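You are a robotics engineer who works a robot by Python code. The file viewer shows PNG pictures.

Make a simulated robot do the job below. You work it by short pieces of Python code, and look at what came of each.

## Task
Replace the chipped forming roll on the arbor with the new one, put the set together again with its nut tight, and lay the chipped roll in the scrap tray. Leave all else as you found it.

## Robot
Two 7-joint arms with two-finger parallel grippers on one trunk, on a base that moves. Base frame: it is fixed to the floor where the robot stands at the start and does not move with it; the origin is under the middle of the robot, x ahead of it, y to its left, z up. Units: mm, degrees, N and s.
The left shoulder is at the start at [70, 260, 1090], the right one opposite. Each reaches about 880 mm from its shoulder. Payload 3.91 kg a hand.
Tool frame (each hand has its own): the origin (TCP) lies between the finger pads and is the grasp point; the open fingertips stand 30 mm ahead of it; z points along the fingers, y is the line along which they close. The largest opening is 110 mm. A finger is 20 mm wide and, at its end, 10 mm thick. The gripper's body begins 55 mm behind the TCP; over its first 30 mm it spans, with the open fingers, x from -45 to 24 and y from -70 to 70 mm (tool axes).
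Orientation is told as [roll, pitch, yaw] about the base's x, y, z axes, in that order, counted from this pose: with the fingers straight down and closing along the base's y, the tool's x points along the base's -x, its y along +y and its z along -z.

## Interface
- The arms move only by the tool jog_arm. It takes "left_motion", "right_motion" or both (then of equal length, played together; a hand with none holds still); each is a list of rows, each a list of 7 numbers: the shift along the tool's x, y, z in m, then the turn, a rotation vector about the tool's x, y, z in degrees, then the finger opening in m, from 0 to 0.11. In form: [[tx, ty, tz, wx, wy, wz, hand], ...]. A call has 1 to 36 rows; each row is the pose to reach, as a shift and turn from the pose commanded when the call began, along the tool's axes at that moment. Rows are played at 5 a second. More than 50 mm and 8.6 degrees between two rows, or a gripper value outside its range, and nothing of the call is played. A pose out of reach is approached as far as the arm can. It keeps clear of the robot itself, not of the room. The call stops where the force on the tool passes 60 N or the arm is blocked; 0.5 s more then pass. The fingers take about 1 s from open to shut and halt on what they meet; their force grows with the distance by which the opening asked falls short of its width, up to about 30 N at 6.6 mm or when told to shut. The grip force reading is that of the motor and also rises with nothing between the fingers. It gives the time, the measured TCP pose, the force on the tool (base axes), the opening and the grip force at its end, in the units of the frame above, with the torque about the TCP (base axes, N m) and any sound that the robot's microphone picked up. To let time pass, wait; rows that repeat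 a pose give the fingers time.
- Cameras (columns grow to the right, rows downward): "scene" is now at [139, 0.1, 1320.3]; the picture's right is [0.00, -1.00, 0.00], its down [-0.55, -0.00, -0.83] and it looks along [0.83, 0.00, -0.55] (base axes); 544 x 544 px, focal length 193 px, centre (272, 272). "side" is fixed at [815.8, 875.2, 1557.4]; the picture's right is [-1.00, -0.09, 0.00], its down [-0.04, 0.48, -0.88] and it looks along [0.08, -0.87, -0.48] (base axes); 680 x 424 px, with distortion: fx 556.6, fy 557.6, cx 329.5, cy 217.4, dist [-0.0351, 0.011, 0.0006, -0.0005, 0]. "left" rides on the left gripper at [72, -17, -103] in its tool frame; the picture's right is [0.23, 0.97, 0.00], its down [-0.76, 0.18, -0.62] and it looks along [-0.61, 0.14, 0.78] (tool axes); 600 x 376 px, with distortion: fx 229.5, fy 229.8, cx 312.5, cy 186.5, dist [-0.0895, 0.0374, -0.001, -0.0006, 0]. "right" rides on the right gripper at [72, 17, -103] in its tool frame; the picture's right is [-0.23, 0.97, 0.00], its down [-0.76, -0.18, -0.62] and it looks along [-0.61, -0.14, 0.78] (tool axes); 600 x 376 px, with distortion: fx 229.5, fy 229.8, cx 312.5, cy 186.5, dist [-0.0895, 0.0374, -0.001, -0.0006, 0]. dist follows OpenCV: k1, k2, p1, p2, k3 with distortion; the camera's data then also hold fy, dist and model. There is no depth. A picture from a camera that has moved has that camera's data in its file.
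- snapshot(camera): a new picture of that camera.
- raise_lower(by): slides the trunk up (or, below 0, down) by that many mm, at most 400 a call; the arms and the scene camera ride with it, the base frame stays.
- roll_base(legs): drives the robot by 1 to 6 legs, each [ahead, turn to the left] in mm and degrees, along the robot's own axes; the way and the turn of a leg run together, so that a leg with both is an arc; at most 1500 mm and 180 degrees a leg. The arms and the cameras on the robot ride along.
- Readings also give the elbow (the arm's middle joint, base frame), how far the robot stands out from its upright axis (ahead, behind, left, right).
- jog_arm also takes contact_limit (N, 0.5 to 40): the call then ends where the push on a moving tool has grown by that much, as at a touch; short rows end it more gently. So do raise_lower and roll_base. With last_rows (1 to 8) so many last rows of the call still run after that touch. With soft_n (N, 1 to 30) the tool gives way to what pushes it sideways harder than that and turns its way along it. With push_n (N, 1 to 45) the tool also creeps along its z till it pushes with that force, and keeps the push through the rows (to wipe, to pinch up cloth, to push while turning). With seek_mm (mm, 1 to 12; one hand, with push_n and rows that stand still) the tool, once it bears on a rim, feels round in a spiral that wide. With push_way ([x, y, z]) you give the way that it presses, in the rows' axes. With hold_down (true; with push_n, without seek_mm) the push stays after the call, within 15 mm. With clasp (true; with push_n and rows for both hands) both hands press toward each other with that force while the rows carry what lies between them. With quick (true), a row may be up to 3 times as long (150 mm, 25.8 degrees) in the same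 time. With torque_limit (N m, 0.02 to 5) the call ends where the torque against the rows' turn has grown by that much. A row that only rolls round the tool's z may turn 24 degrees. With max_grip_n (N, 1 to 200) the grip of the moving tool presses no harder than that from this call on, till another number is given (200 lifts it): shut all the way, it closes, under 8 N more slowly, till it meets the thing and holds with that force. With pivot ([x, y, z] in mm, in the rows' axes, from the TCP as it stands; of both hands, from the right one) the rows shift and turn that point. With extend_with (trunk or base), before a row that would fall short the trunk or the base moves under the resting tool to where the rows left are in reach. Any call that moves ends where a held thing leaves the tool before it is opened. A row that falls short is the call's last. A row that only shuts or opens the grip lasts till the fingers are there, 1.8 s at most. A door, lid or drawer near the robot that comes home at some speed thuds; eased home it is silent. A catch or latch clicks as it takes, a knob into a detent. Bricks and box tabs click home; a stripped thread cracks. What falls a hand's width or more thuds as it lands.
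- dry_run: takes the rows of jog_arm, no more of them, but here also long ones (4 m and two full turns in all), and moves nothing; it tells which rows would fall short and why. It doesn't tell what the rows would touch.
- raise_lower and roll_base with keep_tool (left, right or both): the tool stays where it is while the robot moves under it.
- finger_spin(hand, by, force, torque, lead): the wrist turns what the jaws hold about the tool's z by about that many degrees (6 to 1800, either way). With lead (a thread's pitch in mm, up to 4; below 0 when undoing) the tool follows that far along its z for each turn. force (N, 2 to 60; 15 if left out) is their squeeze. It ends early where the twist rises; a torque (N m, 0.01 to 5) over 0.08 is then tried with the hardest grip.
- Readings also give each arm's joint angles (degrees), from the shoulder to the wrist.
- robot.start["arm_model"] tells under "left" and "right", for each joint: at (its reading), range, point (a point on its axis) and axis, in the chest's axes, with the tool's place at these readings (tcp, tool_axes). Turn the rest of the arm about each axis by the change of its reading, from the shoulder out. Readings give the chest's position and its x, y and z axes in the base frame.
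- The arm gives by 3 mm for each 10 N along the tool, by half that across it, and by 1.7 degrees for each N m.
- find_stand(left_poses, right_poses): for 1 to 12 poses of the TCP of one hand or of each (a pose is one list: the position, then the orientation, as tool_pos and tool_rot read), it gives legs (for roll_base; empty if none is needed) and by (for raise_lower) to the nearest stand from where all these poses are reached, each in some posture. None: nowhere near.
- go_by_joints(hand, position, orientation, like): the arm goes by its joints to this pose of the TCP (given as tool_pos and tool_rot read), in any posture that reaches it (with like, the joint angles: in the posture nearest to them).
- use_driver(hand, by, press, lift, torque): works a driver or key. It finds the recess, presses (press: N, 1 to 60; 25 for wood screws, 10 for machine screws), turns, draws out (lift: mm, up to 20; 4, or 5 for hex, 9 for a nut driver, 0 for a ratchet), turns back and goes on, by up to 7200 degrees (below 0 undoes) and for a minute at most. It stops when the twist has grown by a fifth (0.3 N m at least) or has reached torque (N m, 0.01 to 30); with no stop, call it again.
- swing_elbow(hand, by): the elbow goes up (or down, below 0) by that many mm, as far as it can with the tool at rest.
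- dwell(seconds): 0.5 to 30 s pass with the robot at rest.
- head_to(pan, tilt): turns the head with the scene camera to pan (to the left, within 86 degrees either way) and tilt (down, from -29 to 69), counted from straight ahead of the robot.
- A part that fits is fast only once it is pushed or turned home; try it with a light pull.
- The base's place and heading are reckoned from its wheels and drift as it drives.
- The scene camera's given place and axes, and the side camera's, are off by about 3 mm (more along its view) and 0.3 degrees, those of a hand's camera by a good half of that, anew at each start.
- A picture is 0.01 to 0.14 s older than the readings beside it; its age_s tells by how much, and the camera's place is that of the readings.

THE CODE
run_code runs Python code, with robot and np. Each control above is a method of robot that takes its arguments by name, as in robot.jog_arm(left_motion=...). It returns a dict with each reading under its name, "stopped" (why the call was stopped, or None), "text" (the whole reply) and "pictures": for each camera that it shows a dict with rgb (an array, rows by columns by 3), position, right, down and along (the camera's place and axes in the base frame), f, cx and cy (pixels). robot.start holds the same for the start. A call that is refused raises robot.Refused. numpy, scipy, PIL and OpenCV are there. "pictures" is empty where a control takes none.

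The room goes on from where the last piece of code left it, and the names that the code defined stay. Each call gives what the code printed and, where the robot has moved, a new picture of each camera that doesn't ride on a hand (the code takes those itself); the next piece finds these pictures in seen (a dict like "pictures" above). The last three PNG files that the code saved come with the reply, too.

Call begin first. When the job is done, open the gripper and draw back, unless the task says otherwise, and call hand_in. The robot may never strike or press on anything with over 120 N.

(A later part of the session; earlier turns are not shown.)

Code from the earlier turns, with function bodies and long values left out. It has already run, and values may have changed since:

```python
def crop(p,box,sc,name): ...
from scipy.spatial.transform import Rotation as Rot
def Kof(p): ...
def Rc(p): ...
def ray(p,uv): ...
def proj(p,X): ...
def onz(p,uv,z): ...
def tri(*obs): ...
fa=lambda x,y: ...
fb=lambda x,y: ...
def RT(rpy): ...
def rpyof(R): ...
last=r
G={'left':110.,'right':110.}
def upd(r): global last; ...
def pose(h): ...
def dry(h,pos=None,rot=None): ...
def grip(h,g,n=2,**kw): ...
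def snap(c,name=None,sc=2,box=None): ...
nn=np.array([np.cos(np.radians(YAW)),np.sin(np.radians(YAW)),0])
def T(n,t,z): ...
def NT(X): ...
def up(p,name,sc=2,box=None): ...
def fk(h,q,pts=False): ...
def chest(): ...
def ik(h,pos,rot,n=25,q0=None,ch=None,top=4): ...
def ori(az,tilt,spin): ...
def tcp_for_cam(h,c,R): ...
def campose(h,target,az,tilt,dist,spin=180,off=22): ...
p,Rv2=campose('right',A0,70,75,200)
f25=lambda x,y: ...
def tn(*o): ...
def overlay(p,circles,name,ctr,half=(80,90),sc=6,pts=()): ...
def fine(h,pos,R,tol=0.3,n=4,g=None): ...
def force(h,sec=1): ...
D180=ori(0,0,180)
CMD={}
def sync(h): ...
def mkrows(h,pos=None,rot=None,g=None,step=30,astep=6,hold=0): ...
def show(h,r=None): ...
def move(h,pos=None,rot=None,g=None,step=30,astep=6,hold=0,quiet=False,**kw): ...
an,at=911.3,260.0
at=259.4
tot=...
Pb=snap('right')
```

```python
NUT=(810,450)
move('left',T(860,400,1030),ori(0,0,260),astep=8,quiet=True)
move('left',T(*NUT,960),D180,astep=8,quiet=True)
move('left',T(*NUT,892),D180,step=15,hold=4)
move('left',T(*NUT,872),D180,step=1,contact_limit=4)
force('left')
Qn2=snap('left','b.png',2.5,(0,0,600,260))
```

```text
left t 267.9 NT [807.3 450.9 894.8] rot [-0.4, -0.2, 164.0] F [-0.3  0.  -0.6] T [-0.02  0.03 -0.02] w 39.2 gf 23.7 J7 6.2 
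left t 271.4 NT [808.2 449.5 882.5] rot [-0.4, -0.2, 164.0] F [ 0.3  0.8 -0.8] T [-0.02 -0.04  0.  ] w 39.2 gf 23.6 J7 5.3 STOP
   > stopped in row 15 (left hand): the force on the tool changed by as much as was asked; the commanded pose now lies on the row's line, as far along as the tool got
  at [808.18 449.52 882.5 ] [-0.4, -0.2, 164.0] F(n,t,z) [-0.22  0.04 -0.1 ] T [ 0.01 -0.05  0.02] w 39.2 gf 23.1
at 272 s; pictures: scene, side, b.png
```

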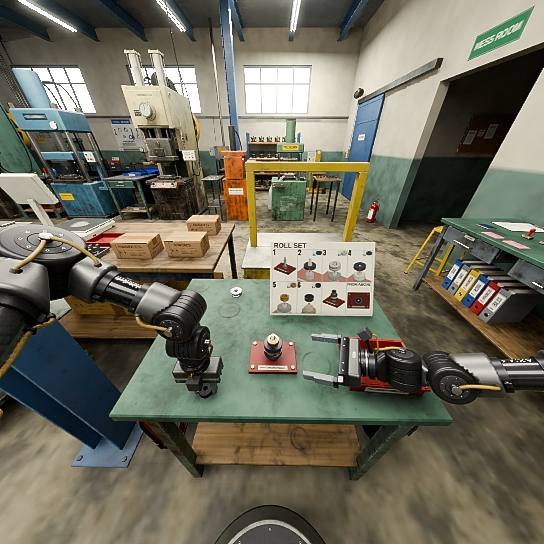

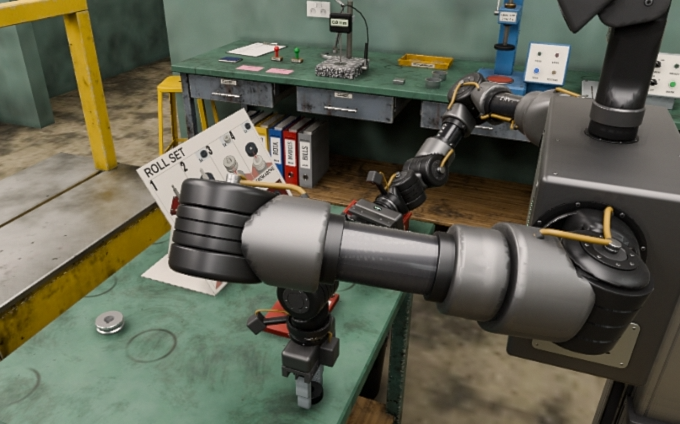

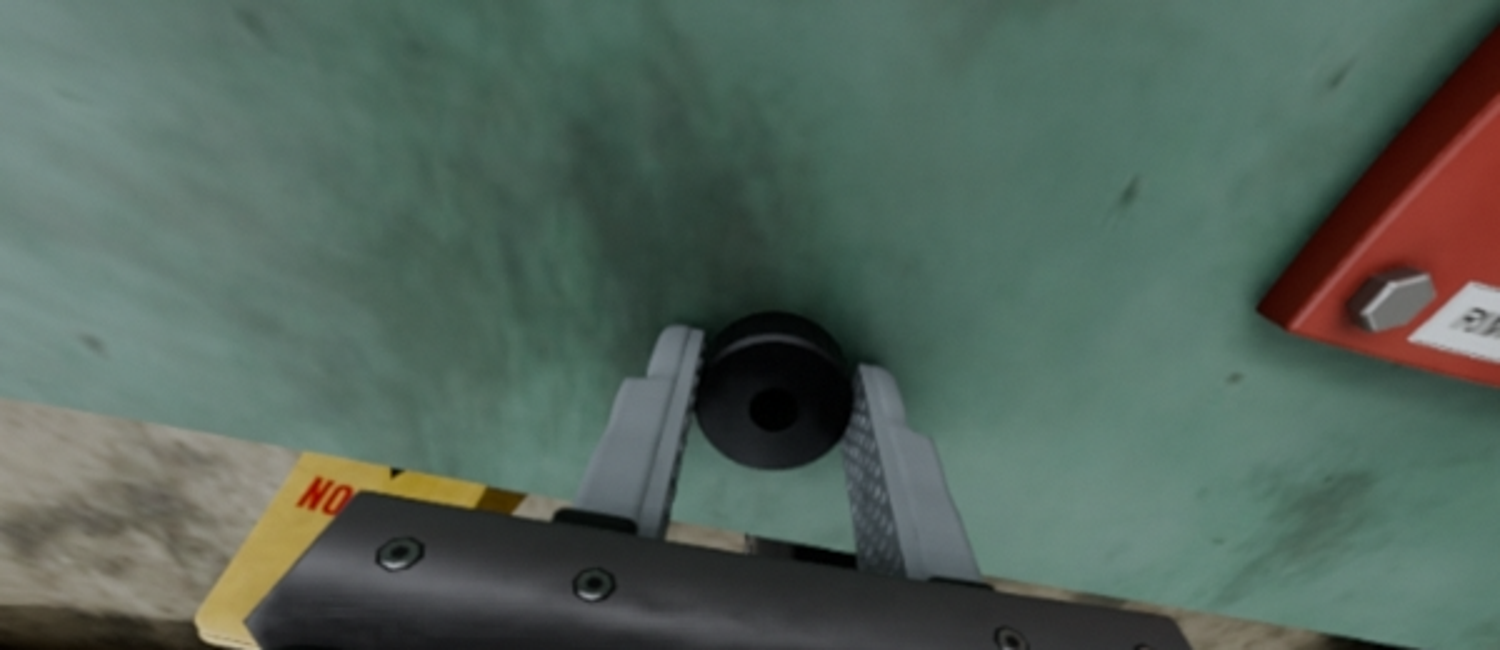

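```python
def blend(h,k=0.4):
    p0,Ra=CMD[h];pm,Rm=pose(h)
    CMD[h]=(p0+k*(pm-p0),Ra@Rot.from_rotvec(k*Rot.from_matrix(Ra.T@Rm).as_rotvec()).as_matrix())
def goto(h,pos,R,n=2,g=None,step=25,astep=8,**kw):
    move(h,pos,R,g=g,step=step,astep=astep,hold=6,quiet=True,**kw)
    for i in range(n):
        if last['stopped']: break
        blend(h,0.5 if i==0 else 0.3)
        move(h,pos,R,hold=3,quiet=True)
    show(h)
grip('left',62,n=4)
Qn3=snap('left');NUTpos=NT(pose('left')[0])
move('left',T(*NUT,930),D180,step=15,quiet=True)
move('left',T(*NUT,1020),D180,hold=4)
blend('left',.6)
goto('left',T(an,at,1020),D180,n=1,g=56)
Qs=snap('left','b.png',2.5,(0,0,600,260))
Pb=snap('right')
cs=[(T(911.6,260.8,z),r_) for z,r_ in [(947.5,17.5),(947.5,10),(931.5,17.5),(931.5,28)]]
overlay(Pb,cs,'a.png',T(an,at,945),(45,50),9);
```

```text
left t 273.8 NT [808.3 449.5 882.3] rot [-0.4, -0.2, 164.0] F [ 0.5 -0.5 -0.8] T [ 0.01 -0.01 -0.01] w 62.3 gf 0.0 J7 5.3 
left t 276.5 NT [ 808.3  449.1 1017.1] rot [-0.4, -0.2, 164.0] F [-0.6  0.3 -0.1] T [-0.03  0.02 -0.01] w 62.3 gf 0.0 J7 9.9 
left t 280.5 NT [ 911.1  259.4 1019.8] rot [-0.1, 0.2, 164.1] F [-0.8 -0.2  0.7] T [-0.01 -0.01  0.02] w 56.5 gf 0.1 J7 0.6
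at 281 s; pictures: scene, side, b.png, a.png
```

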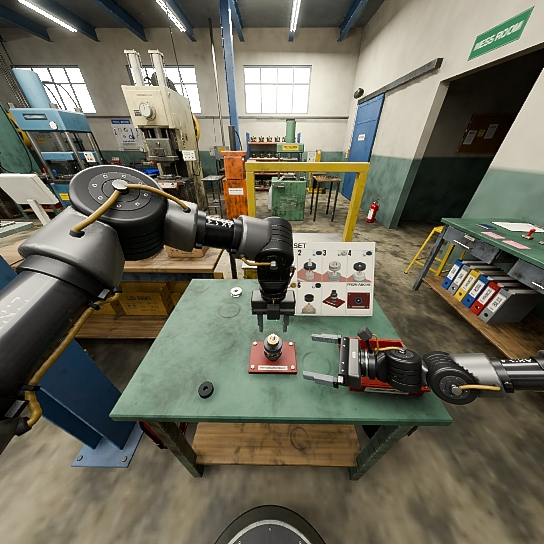

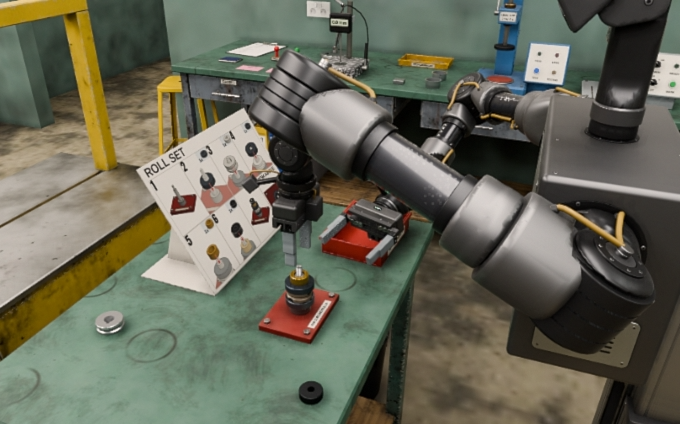

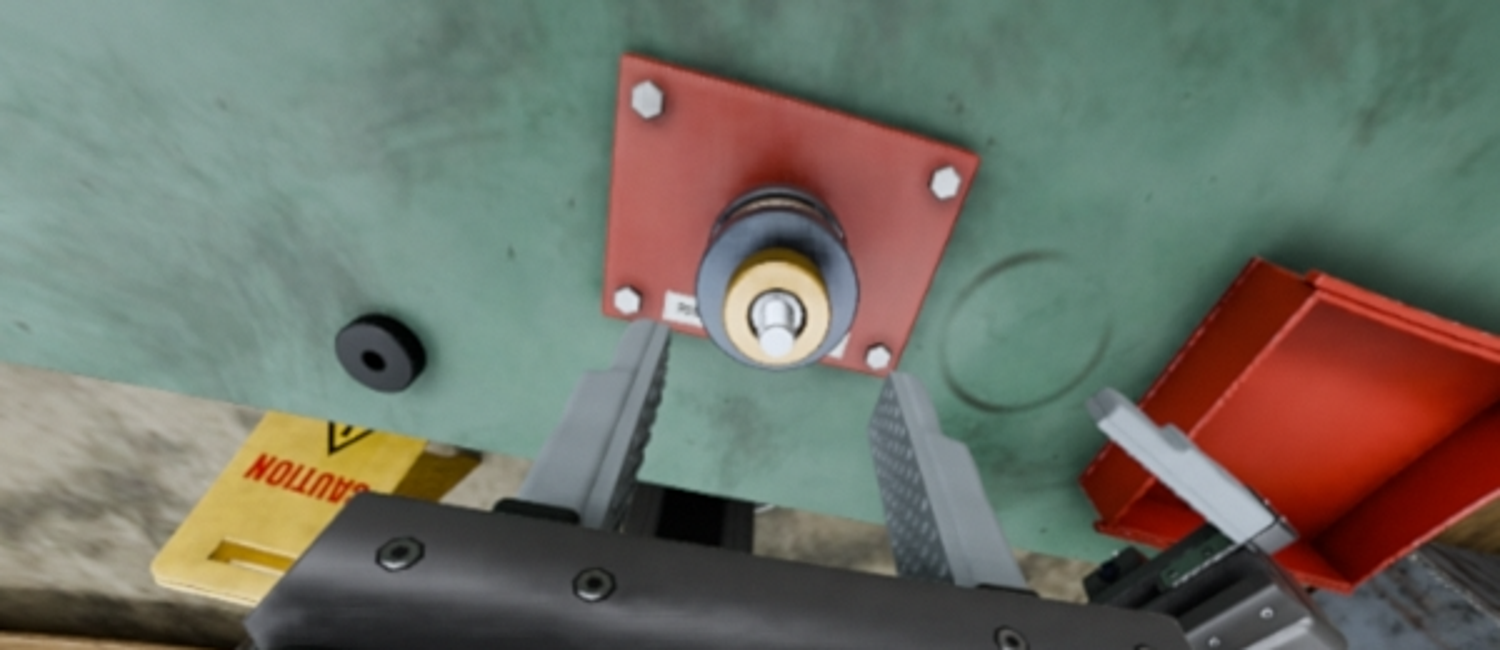

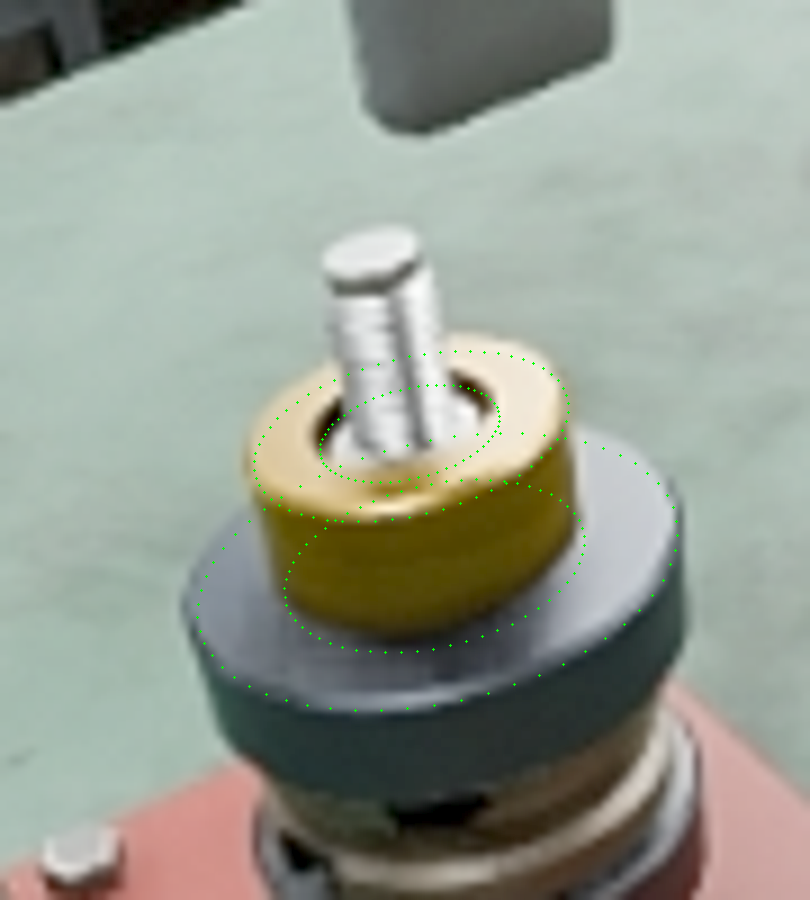

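```python
move('left',T(an,at,965.5),D180,step=8,hold=5,contact_limit=5)
grip('left',0,n=5,max_grip_n=20)
force('left')
Qs1=snap('left');Ps1=snap('right')
move('left',T(an,at,985),D180,step=2,contact_limit=8)
if not last['stopped']:
    move('left',T(an,at,1020),D180,step=5,hold=3,contact_limit=8)
force('left')
Qs2=snap('left');Ps2=snap('right')
crop(Qs2,(230,50,390,210),6,'b.png')
overlay(Ps2,[],'a.png',T(an,at,950),(55,65),7);
```

```text
left t 283.8 NT [911.6 258.6 965.8] rot [-0.1, 0.2, 164.1] F [-0.5  0.1  0.1] T [ 0.01  0.01 -0.02] w 56.5 gf 0.1 J7 0.9 
left t 286.0 NT [911.9 258.9 965.6] rot [-0.1, -0.1, 164.2] F [-0.9  1.   1. ] T [ 0.   -0.01  0.06] w 35.5 gf 17.9 J7 0.7 
  at [911.88 258.89 965.5 ] [-0.1, -0.1, 164.2] F(n,t,z) [-0.47  0.9  -0.1 ] T [0. 0. 0.] w 35.5 gf 17.2
left t 289.4 NT [911.  259.  986.2] rot [-0.1, -0.1, 164.1] F [ 0.4  0.9 -0.2] T [ 0.01 -0.03  0.01] w 35.5 gf 17.6 J7 1.3 
left t 291.6 NT [ 911.5  259.1 1020.6] rot [-0.1, -0.1, 164.2] F [-0.   0.8 -1.7] T [ 0.   -0.01  0.  ] w 35.5 gf 17.6 J7 0.7 
  at [ 911.51  259.09 1020.5 ] [-0.1, -0.1, 164.1] F(n,t,z) [-0.5   0.27 -1.  ] T [ 0.02 -0.01 -0.01] w 35.5 gf 17.6
at 293 s; pictures: scene, side, b.png, a.png
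```

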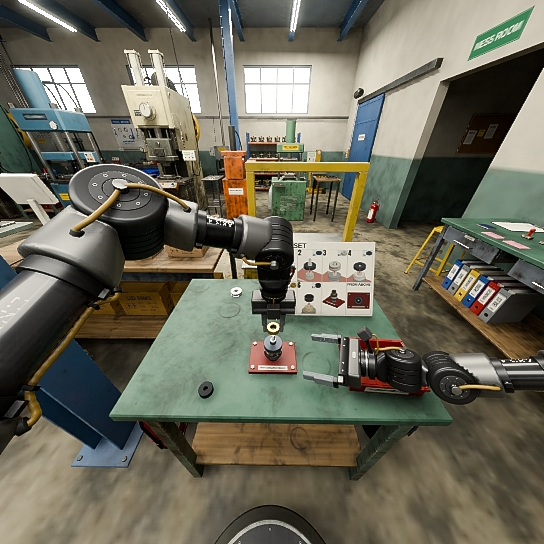

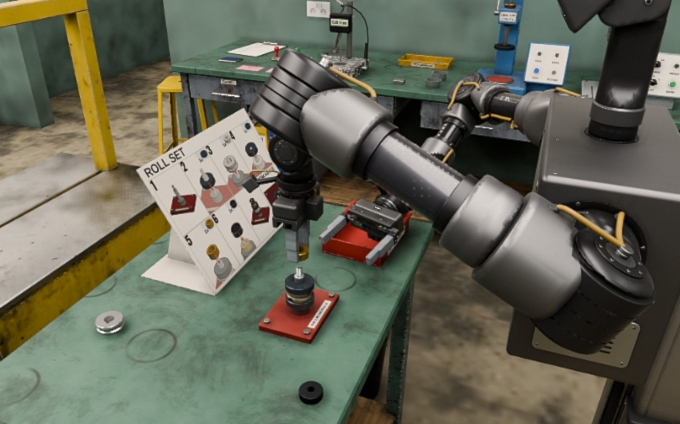

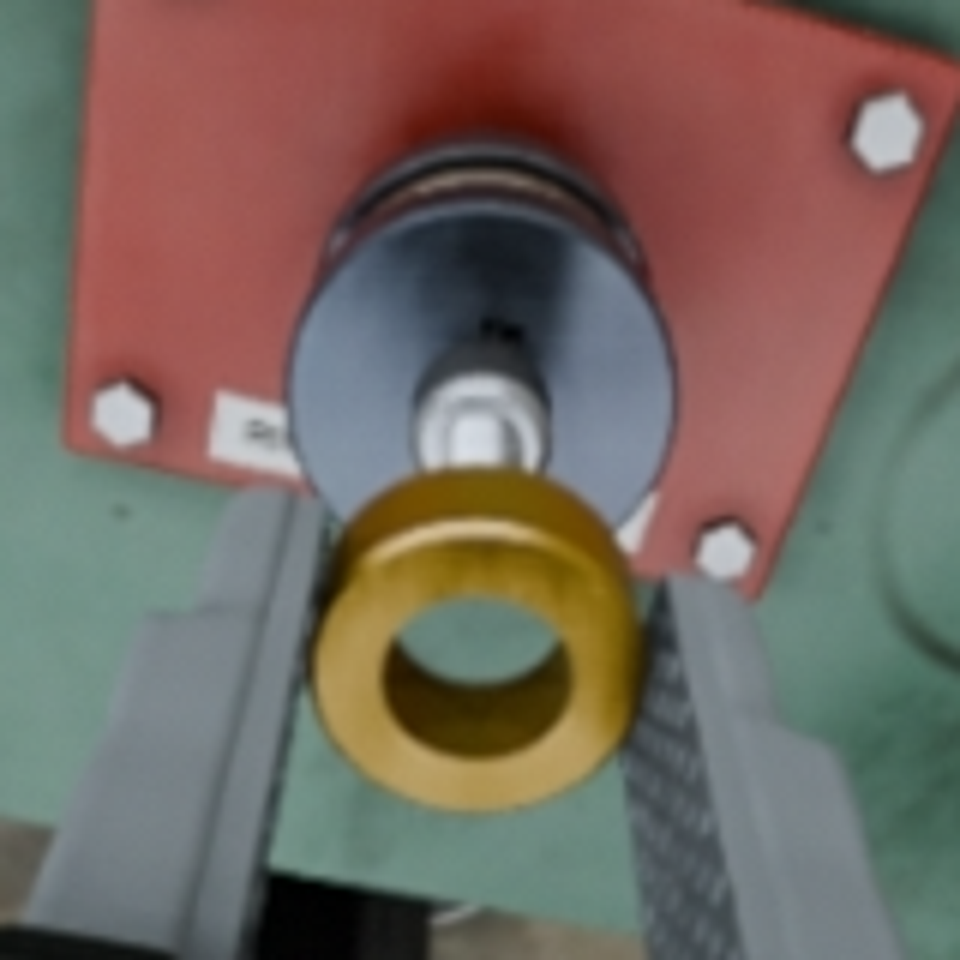

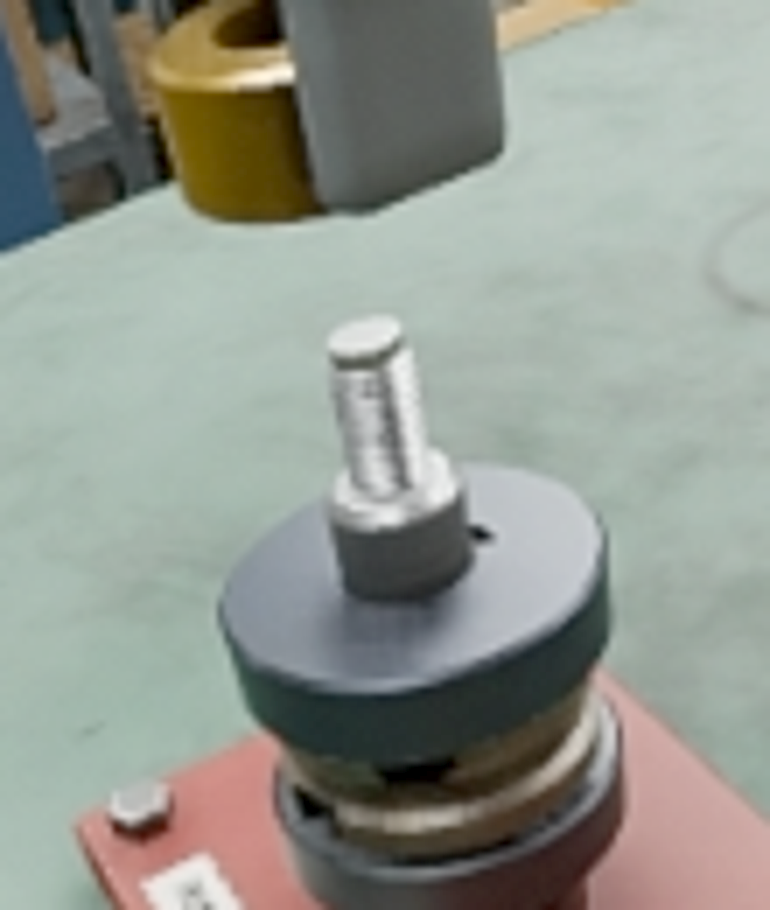

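```python
SP=(900,450)
move('left',T(*SP,1020),D180,quiet=True)
move('left',T(*SP,893),D180,step=20,hold=4)
move('left',T(*SP,874),D180,step=1,contact_limit=4)
force('left')
Qs3=snap('left');SPpos=NT(pose('left')[0])
grip('left',58,n=4)
Qs4=snap('left')
move('left',T(*SP,930),D180,step=15,quiet=True)
move('left',T(*SP,1020),D180,hold=4)
blend('left',.4)
goto('left',T(an,at,1010),D180,n=1,g=78)
Qd=snap('left');crop(Qd,(250,50,370,170),8,'b.png')
```

```text
left t 297.9 NT [898.  450.  894.2] rot [-0.1, -0.1, 164.2] F [ 0.5  0.2 -1.6] T [-0.01  0.03  0.02] w 35.5 gf 17.9 J7 -8.7 
left t 301.2 NT [898.  449.9 882.5] rot [-0.1, -0.1, 164.1] F [-0.   0.4 -0.4] T [-0.02  0.02  0.01] w 35.5 gf 18.3 J7 -9.4 STOP
   > stopped in row 14 (left hand): the force on the tool changed by as much as was asked; the commanded pose now lies on the row's line, as far along as the tool got
  at [897.57 449.36 883.4 ] [-0.1, -0.1, 164.1] F(n,t,z) [0.22 0.69 0.8 ] T [-0.02 -0.02  0.01] w 35.5 gf 17.9
left t 303.6 NT [898.1 450.5 882.1] rot [-0.1, -0.1, 164.1] F [-0.  -0.3  0. ] T [-0.01 -0.    0.  ] w 58.4 gf 0.1 J7 -9.3 
left t 306.5 NT [ 900.   451.2 1021.3] rot [-0.1, -0.1, 164.2] F [-0.2  0.9 -0.4] T [ 0.02 -0.06 -0.03] w 58.4 gf 0.0 J7 -7.7 
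left t 310.3 NT [ 913.3  259.5 1009.2] rot [0.2, -0.2, 163.7] F [-0.6 -0.6  1.2] T [ 0.01 -0.02 -0.06] w 78.4 gf 0.1 J7 -0.4
at 310 s; pictures: scene, side, b.png
```

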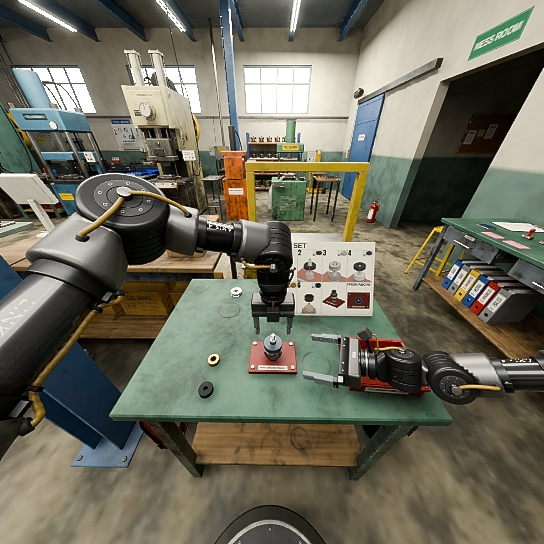

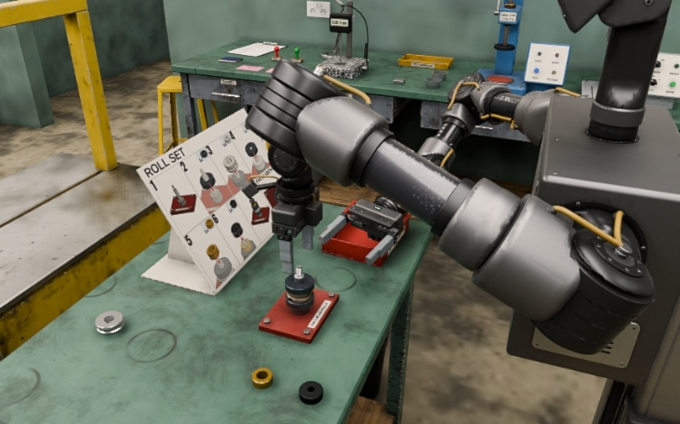

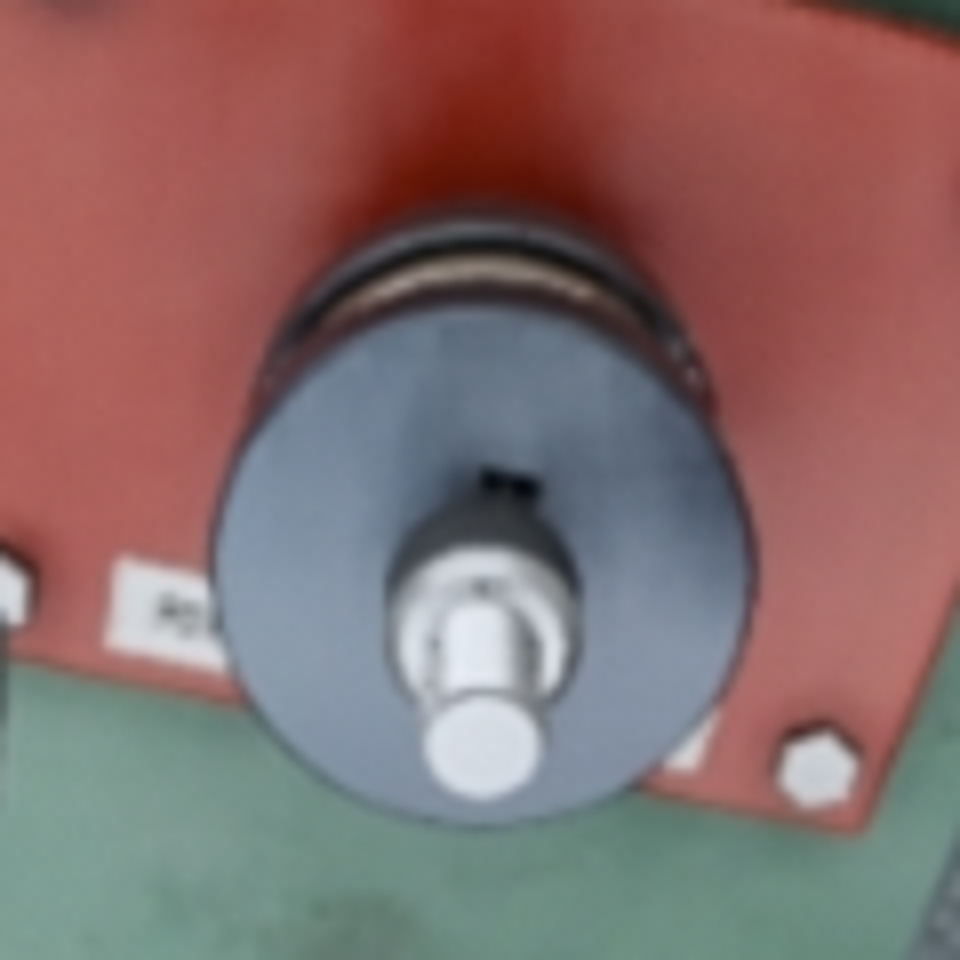

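```python
move('left',T(an,at,950.5),D180,step=8,hold=5,contact_limit=5)
grip('left',0,n=5,max_grip_n=25)
F=force('left')
Qd1=snap('left');Pd1=snap('right')
move('left',T(an,at,982),D180,step=2,contact_limit=10)
force('left')
if not last['stopped']:
    move('left',T(an,at,1015),D180,step=5,hold=3,contact_limit=8)
force('left')
Qd2=snap('left');Pd2=snap('right')
crop(Qd2,(230,50,390,210),6,'b.png')
overlay(Pd2,[],'a.png',T(an,at,945),(55,70),7);
```

```text
left t 313.9 NT [910.8 259.6 949.2] rot [0.2, -0.2, 163.7] F [-0.3 -0.4  0.1] T [ 0.04 -0.05  0.  ] w 78.4 gf 0.0 J7 0.6 
left t 315.9 NT [910.7 259.1 949.7] rot [-0.2, 0.1, 163.6] F [-0.2  1.   0.4] T [-0.02  0.1  -0.04] w 55.9 gf 23.5 J7 0.8 
  at [910.68 259.06 949.7 ] [-0.2, 0.1, 163.6] F(n,t,z) [1.04 0.72 0.2 ] T [ 0.    0.06 -0.02] w 55.9 gf 23.2
left t 320.6 NT [911.7 259.1 980.8] rot [-0.1, 0.0, 163.7] F [ 0.5 -0.5 -1.5] T [-0.04  0.02  0.03] w 55.9 gf 23.5 J7 0.4 
  at [911.73 259.05 980.7 ] [-0.1, 0.0, 163.6] F(n,t,z) [-0.48 -0.14 -2.  ] T [0.04 0.01 0.04] w 55.9 gf 23.4
left t 323.7 NT [ 911.7  258.6 1014.6] rot [-0.1, 0.0, 163.6] F [-0.7  0.5 -1.8] T [ 0.03 -0.   -0.01] w 55.9 gf 23.2 J7 -0.2 
  at [ 911.72  258.73 1014.4 ] [-0.1, 0.0, 163.6] F(n,t,z) [-0.11 -0.34 -3.  ] T [ 0.01 -0.02 -0.02] w 55.9 gf 23.7
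at 325 s; pictures: scene, side, b.png, a.png
```

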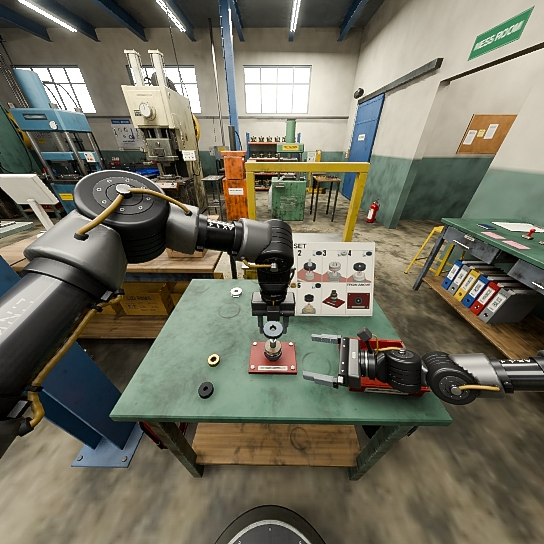

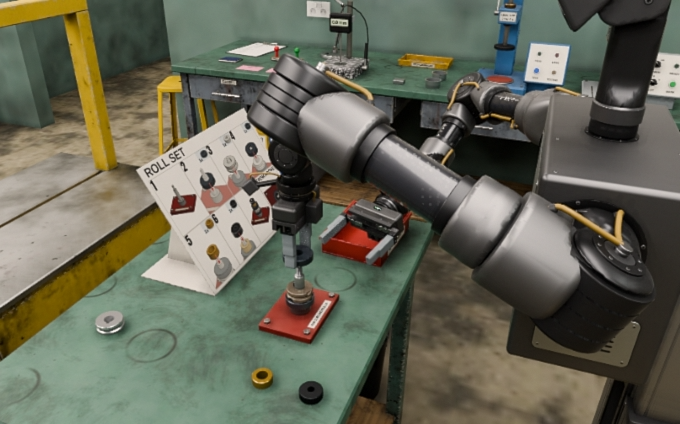

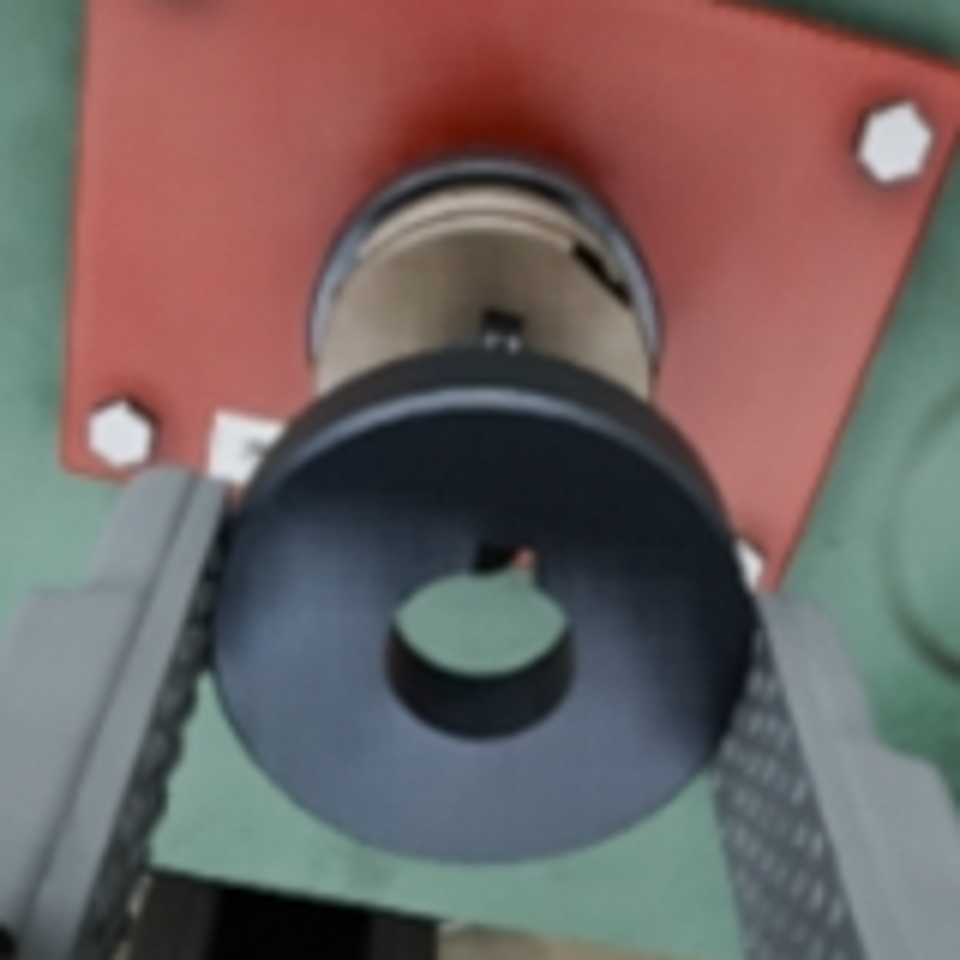

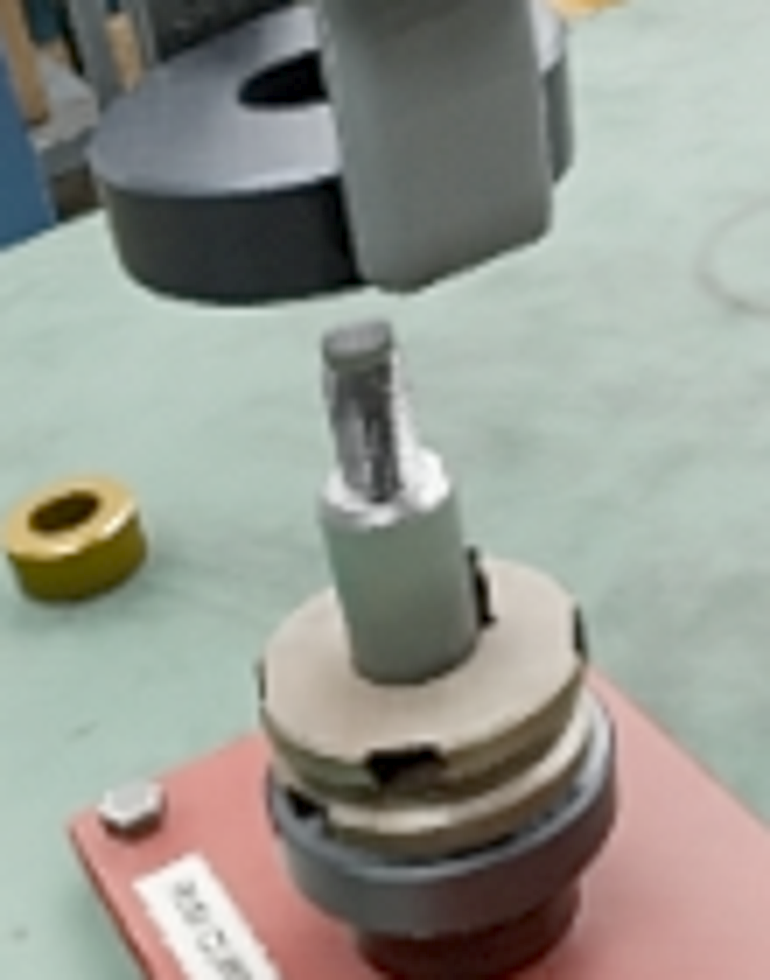

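```python
DI=(985,450)
move('left',T(*DI,1015),D180,quiet=True)
move('left',T(*DI,893),D180,step=20,hold=4)
move('left',T(*DI,874),D180,step=1,contact_limit=4)
force('left')
Qd3=snap('left');DIpos=NT(pose('left')[0])
grip('left',78,n=4)
Qd4=snap('left')
move('left',T(*DI,930),D180,step=15,quiet=True)
move('left',T(*DI,1010),D180,hold=4)
Qnew0=snap('left')
blend('left',.4)
goto('left',T(an,at,1005),D180,n=1,g=72)
Qr=snap('left');crop(Qr,(250,50,370,170),8,'b.png')
Pr=snap('right')
cs=[(T(911.2,260.8,z),r_) for z,r_ in [(918,25),(898,25),(898,28),(944,10),(918,10)]]
overlay(Pr,cs,'a.png',T(an,at,925),(45,55),9);
```

```text
left t 328.9 NT [985.9 450.8 893.6] rot [-0.1, -0.1, 163.6] F [-0.2 -0.1 -3. ] T [-0.    0.01  0.01] w 55.9 gf 23.6 J7 -23.6 
left t 332.3 NT [985.9 450.1 881.3] rot [-0.1, -0.1, 163.6] F [-0.8 -0.2 -2. ] T [0.01 0.02 0.  ] w 55.9 gf 23.7 J7 -24.8 STOP
   > stopped in row 14 (left hand): the force on the tool changed by as much as was asked; the commanded pose now lies on the row's line, as far along as the tool got
  at [985.96 450.15 881.3 ] [-0.1, -0.1, 163.6] F(n,t,z) [-0.4  0.3 -2.1] T [0.   0.   0.02] w 55.9 gf 23.5
left t 334.4 NT [986.1 450.1 881.1] rot [-0.1, -0.2, 163.6] F [-0.7  0.2  0. ] T [-0.01  0.03  0.03] w 77.7 gf 0.0 J7 -24.9 
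left t 337.2 NT [ 984.7  447.8 1010.4] rot [-0.1, -0.1, 163.6] F [-1.3  0.5 -0.9] T [-0.01  0.02 -0.02] w 77.7 gf 0.1 J7 -25.1 
left t 341.2 NT [ 911.6  260.2 1005.2] rot [-0.3, -0.2, 164.1] F [ 0.2 -0.2  0.8] T [-0.02  0.02  0.01] w 71.8 gf 0.0 J7 -2.4
at 341 s; pictures: scene, side, b.png, a.png
```

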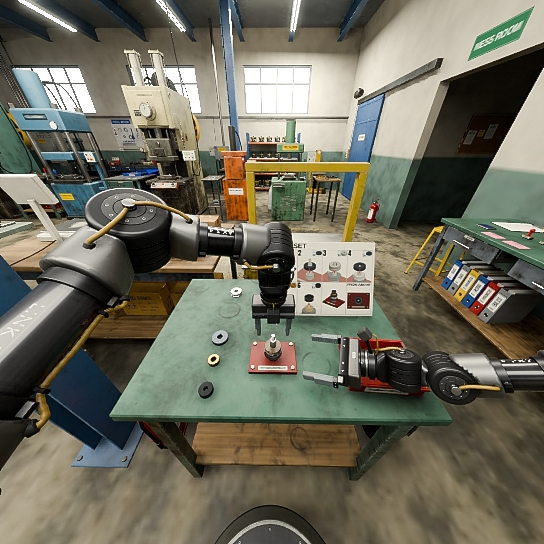

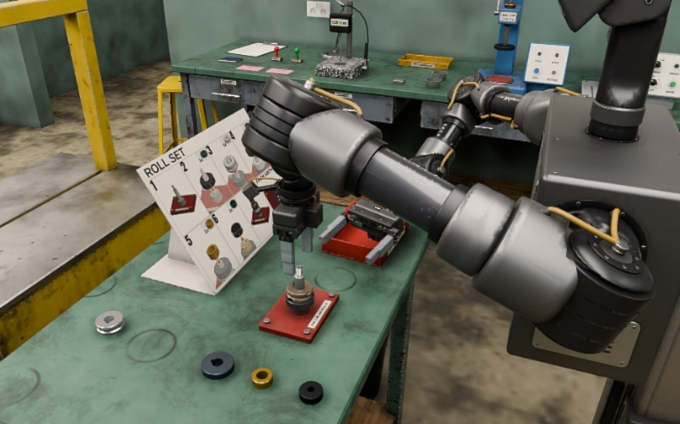

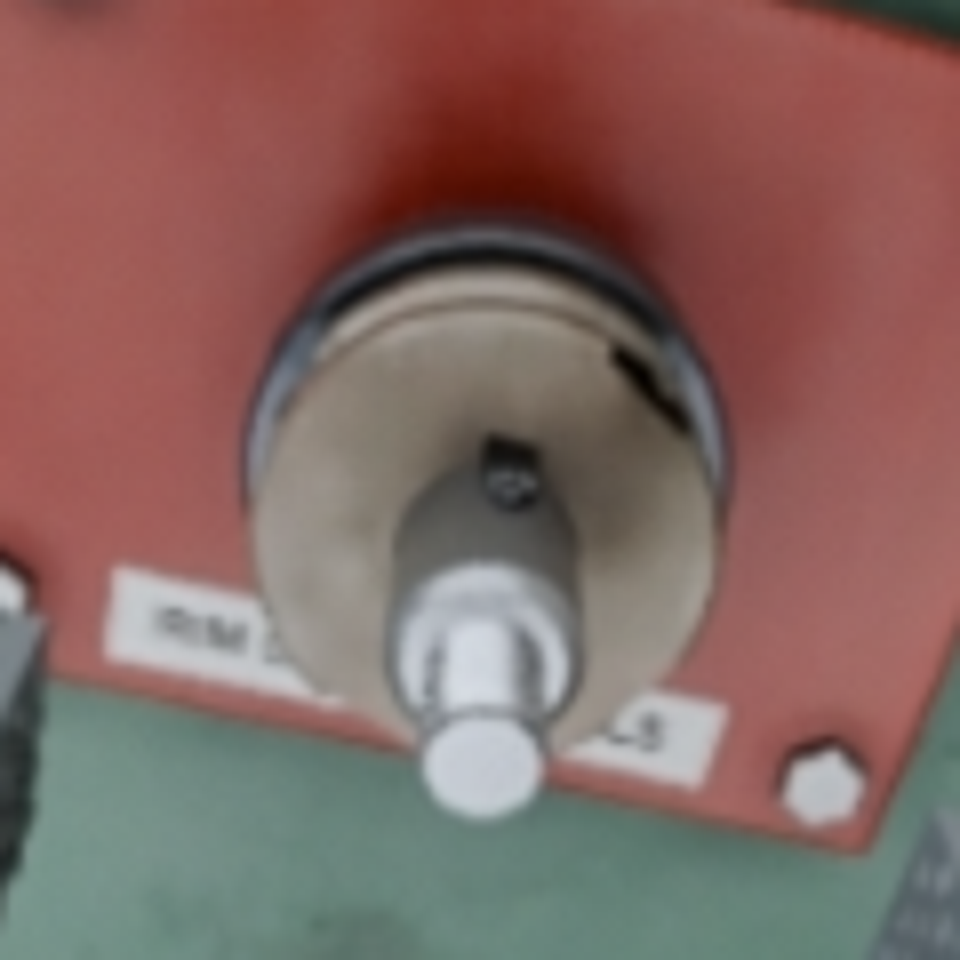

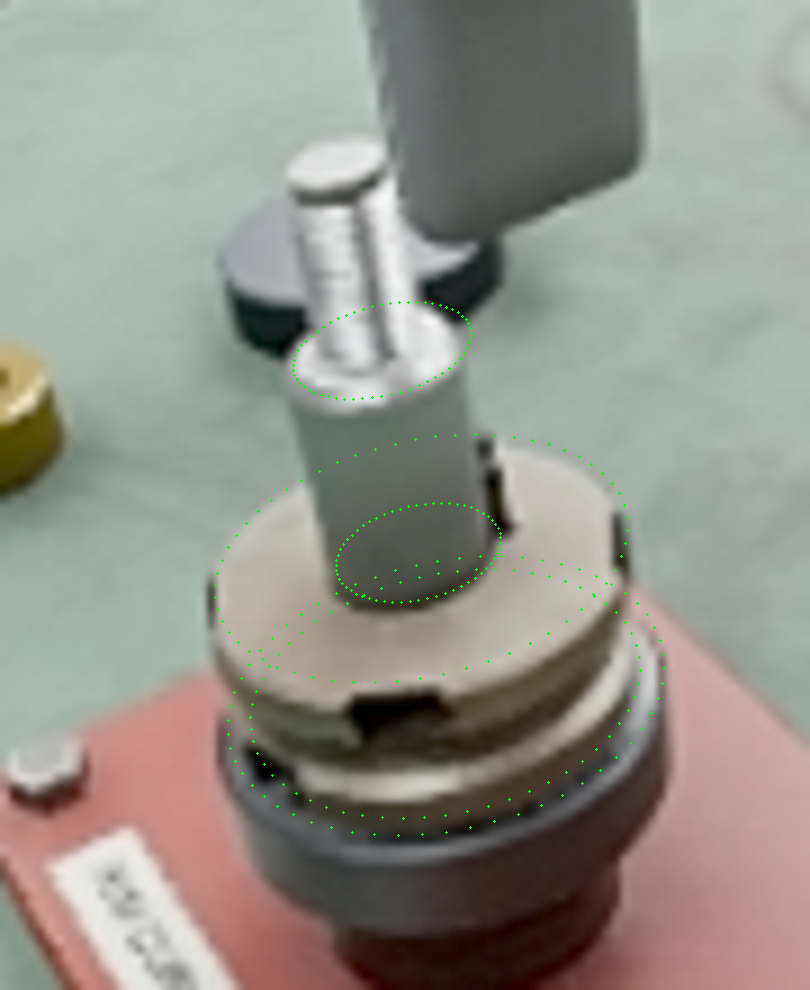

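```python
move('left',T(an,at,930),D180,step=8,hold=5,contact_limit=5)
grip('left',0,n=5,max_grip_n=25)
F=force('left')
Qr1=snap('left');Pr1=snap('right')
move('left',T(an,at,980),D180,step=2,contact_limit=10)
force('left')
if not last['stopped']:
    move('left',T(an,at,1015),D180,step=5,hold=3,contact_limit=8)
force('left')
Qr2=snap('left');Pr2=snap('right')
crop(Qr2,(230,50,390,210),6,'b.png')
overlay(Pr2,[],'a.png',T(an,at,940),(55,75),7);
```

```text
left t 345.4 NT [911.8 260.5 931.6] rot [-0.3, -0.2, 164.1] F [-0.6 -0.1  0.7] T [ 0.01  0.01 -0.02] w 71.8 gf 0.0 J7 -2.3 
left t 348.1 NT [912.  260.3 931.4] rot [-0.2, -0.1, 164.1] F [ 1.4 -1.2 -0.3] T [ 0.    0.02 -0.01] w 50.3 gf 23.7 J7 -2.2 
  at [912.   260.27 931.4 ] [-0.2, -0.1, 164.1] F(n,t,z) [ 1.17 -1.53 -0.4 ] T [-0.02 -0.01  0.02] w 50.3 gf 23.7
left t 354.4 NT [912.1 258.5 979.1] rot [-0.3, -0.1, 164.2] F [-0.4 -1.  -2.2] T [ 0.    0.   -0.01] w 50.3 gf 23.2 J7 -2.1 
  at [912.49 258.23 979.1 ] [-0.3, -0.2, 164.2] F(n,t,z) [-0.37 -0.52 -3.7 ] T [ 0.02 -0.    0.  ] w 50.3 gf 23.7
left t 357.5 NT [ 912.7  258.4 1015.8] rot [-0.3, -0.2, 164.2] F [ 0.4 -0.3 -2.4] T [-0.01 -0.02 -0.01] w 50.3 gf 24.1 J7 -2.6 
  at [ 913.05  258.08 1015.9 ] [-0.3, -0.2, 164.2] F(n,t,z) [-0.96 -0.28 -3.3 ] T [-0.   -0.02  0.  ] w 50.3 gf 23.8
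at 359 s; pictures: scene, side, b.png, a.png
```

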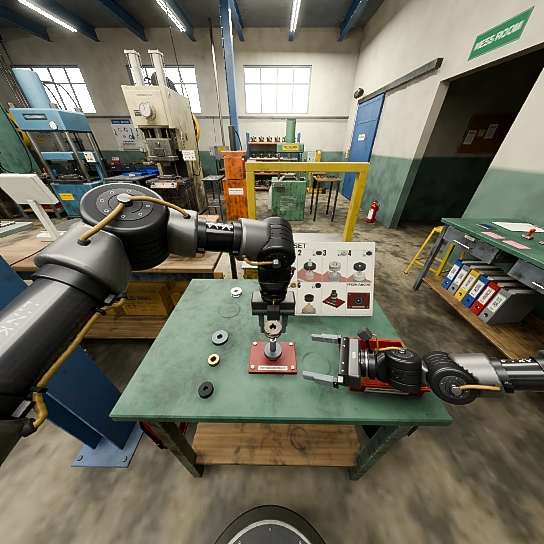

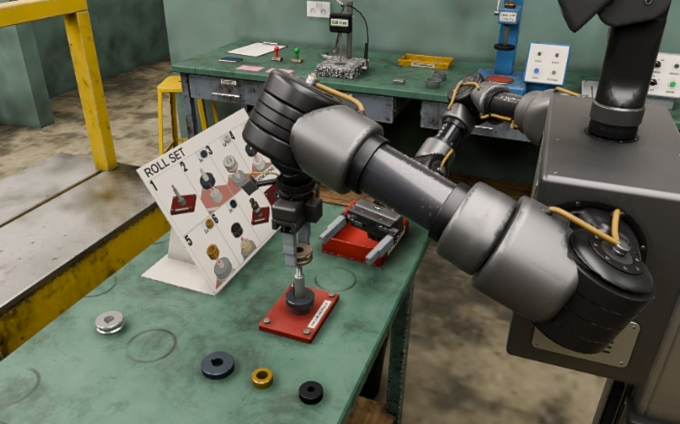

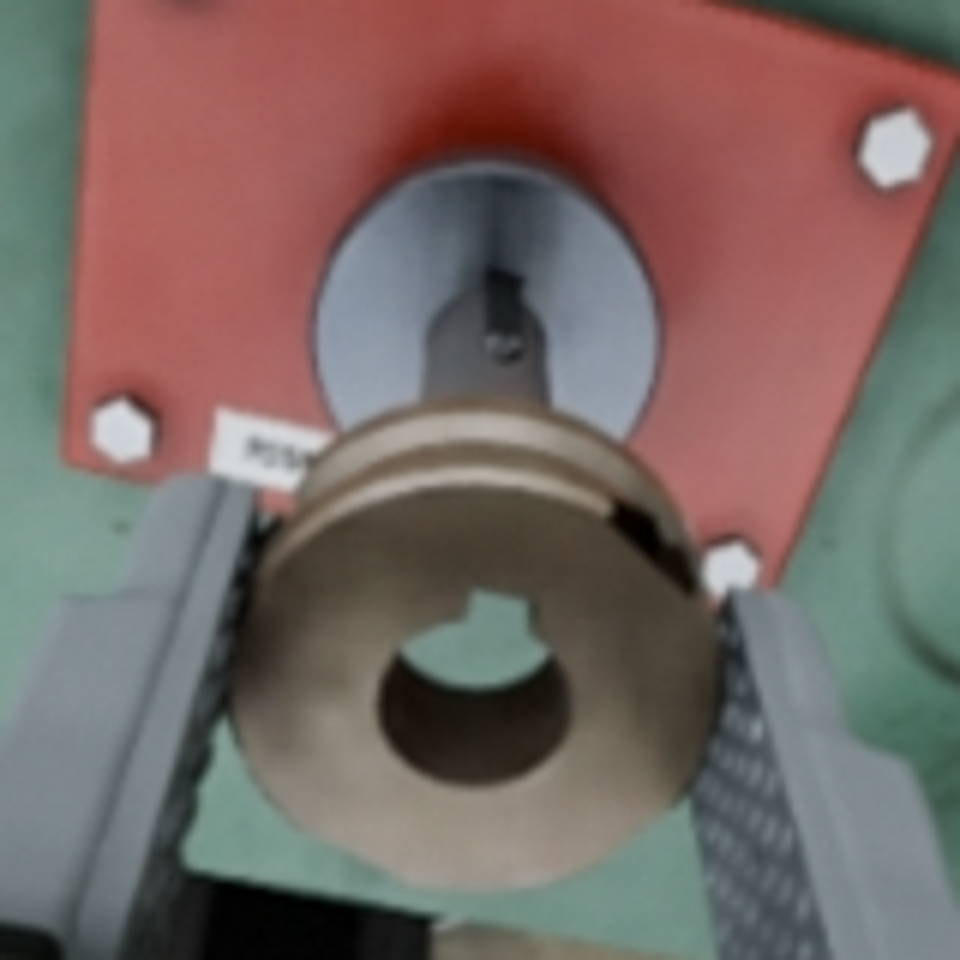

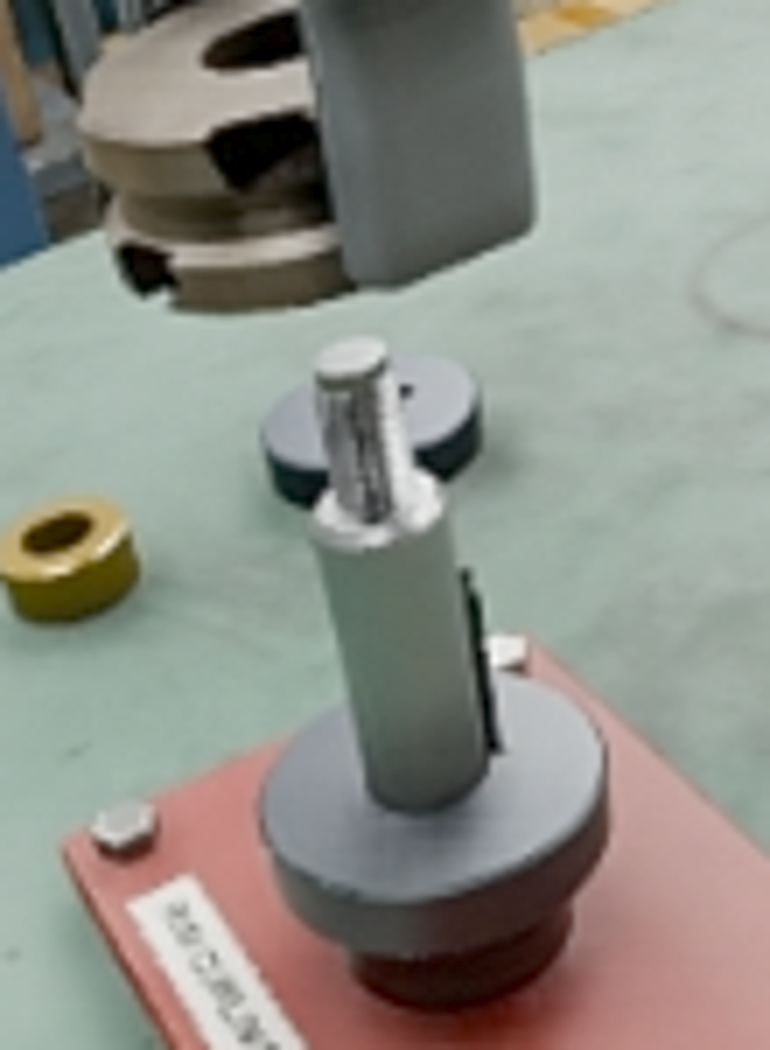

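```python
move('left',T(an,at,1090),D180,quiet=True)
sync('right');RIGHT_OBS=CMD['right']
move('right',T(860,100,1110),Rv2,hold=1)
c,Rch=chest();print(NT(c))
for turn,fw,dz in ((-45,25,0),(-45,25,-80),(-35,35,-80)):
    Rn=Rot.from_euler('z',turn,degrees=True).as_matrix()@Rch;cn=c+nn*fw+[0,0,dz]
    print(turn,fw,dz)
    for p_,R_ in [(T(1238,433,883),D180),(T(1238,433,1000),D180),(T(870,-10,890),ori(0,0,135)),(T(870,-10,1000),ori(0,0,135))]:
        for o in ik('left',p_,R_,4,ch=(cn,Rn),top=1): print('  ',NT(p_).round(),round(o[0]),o[1].round(),o[2].round())
Cs=snap('scene');crop(Cs,(320,320,450,410),8,'a.png')
```

```text
right t 361.6 NT [ 858.7   99.3 1108.8] rot [0.5, 74.8, -125.7] F [-0.3  1.2  0.5] T [ 0.   -0.01  0.  ] w 110.1 gf 0.0 J7 -97.2 
[ 388.44  266.24 1215.2 ]
-45 25 0
   [1238.  433.  883.] 13 [  93.   63. -118.   50.  -71.   17.  -56.] [1015.  494. 1211.]
   [1238.  433. 1000.] 18 [-48. 129.  -0.  67. -45.  42. -32.] [ 994.  474. 1350.]
   [870. -10. 890.] 22 [  99.   14. -119.   97.  -62.    6.   -8.] [ 954.  184. 1261.]
   [ 870.  -10. 1000.] 22 [ 114.   14. -120.  102.  -62.   19.   -4.] [ 938.  203. 1356.]
-45 25 -80
   [1238.  433.  883.] 13 [-53. 127.   1.  67. -40.  40. -29.] [1002.  472. 1249.]
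   [1238.  433. 1000.] 14 [-40. 133.  -5.  65. -50.  50. -36.] [ 977.  464. 1312.]
   [870. -10. 890.] 22 [ 110.   14. -120.  101.  -62.   15.   -5.] [ 944.  197. 1251.]
   [ 870.  -10. 1000.] 21 [ 125.   14. -120.  101.  -63.   29.   -5.] [ 915.  223. 1336.]
-35 35 -80
   [1238.  433.  883.] 11 [ 104.   45. -132.   47.  -73.   29.  -53.] [1002.  489. 1186.]
   [1238.  433. 1000.] 2 [-53. 145.   6.  59. -49.  54. -33.] [ 970.  466. 1300.]
   [870. -10. 890.] 22 [ 109.   -0. -118.   90.  -62.   19.  -11.] [ 911.  210. 1245.]
   [ 870.  -10. 1000.] 22 [ 123.   -0. -118.   90.  -62.   33.  -10.] [ 880.  231. 1330.]
at 362 s; pictures: scene, side, a.png
```

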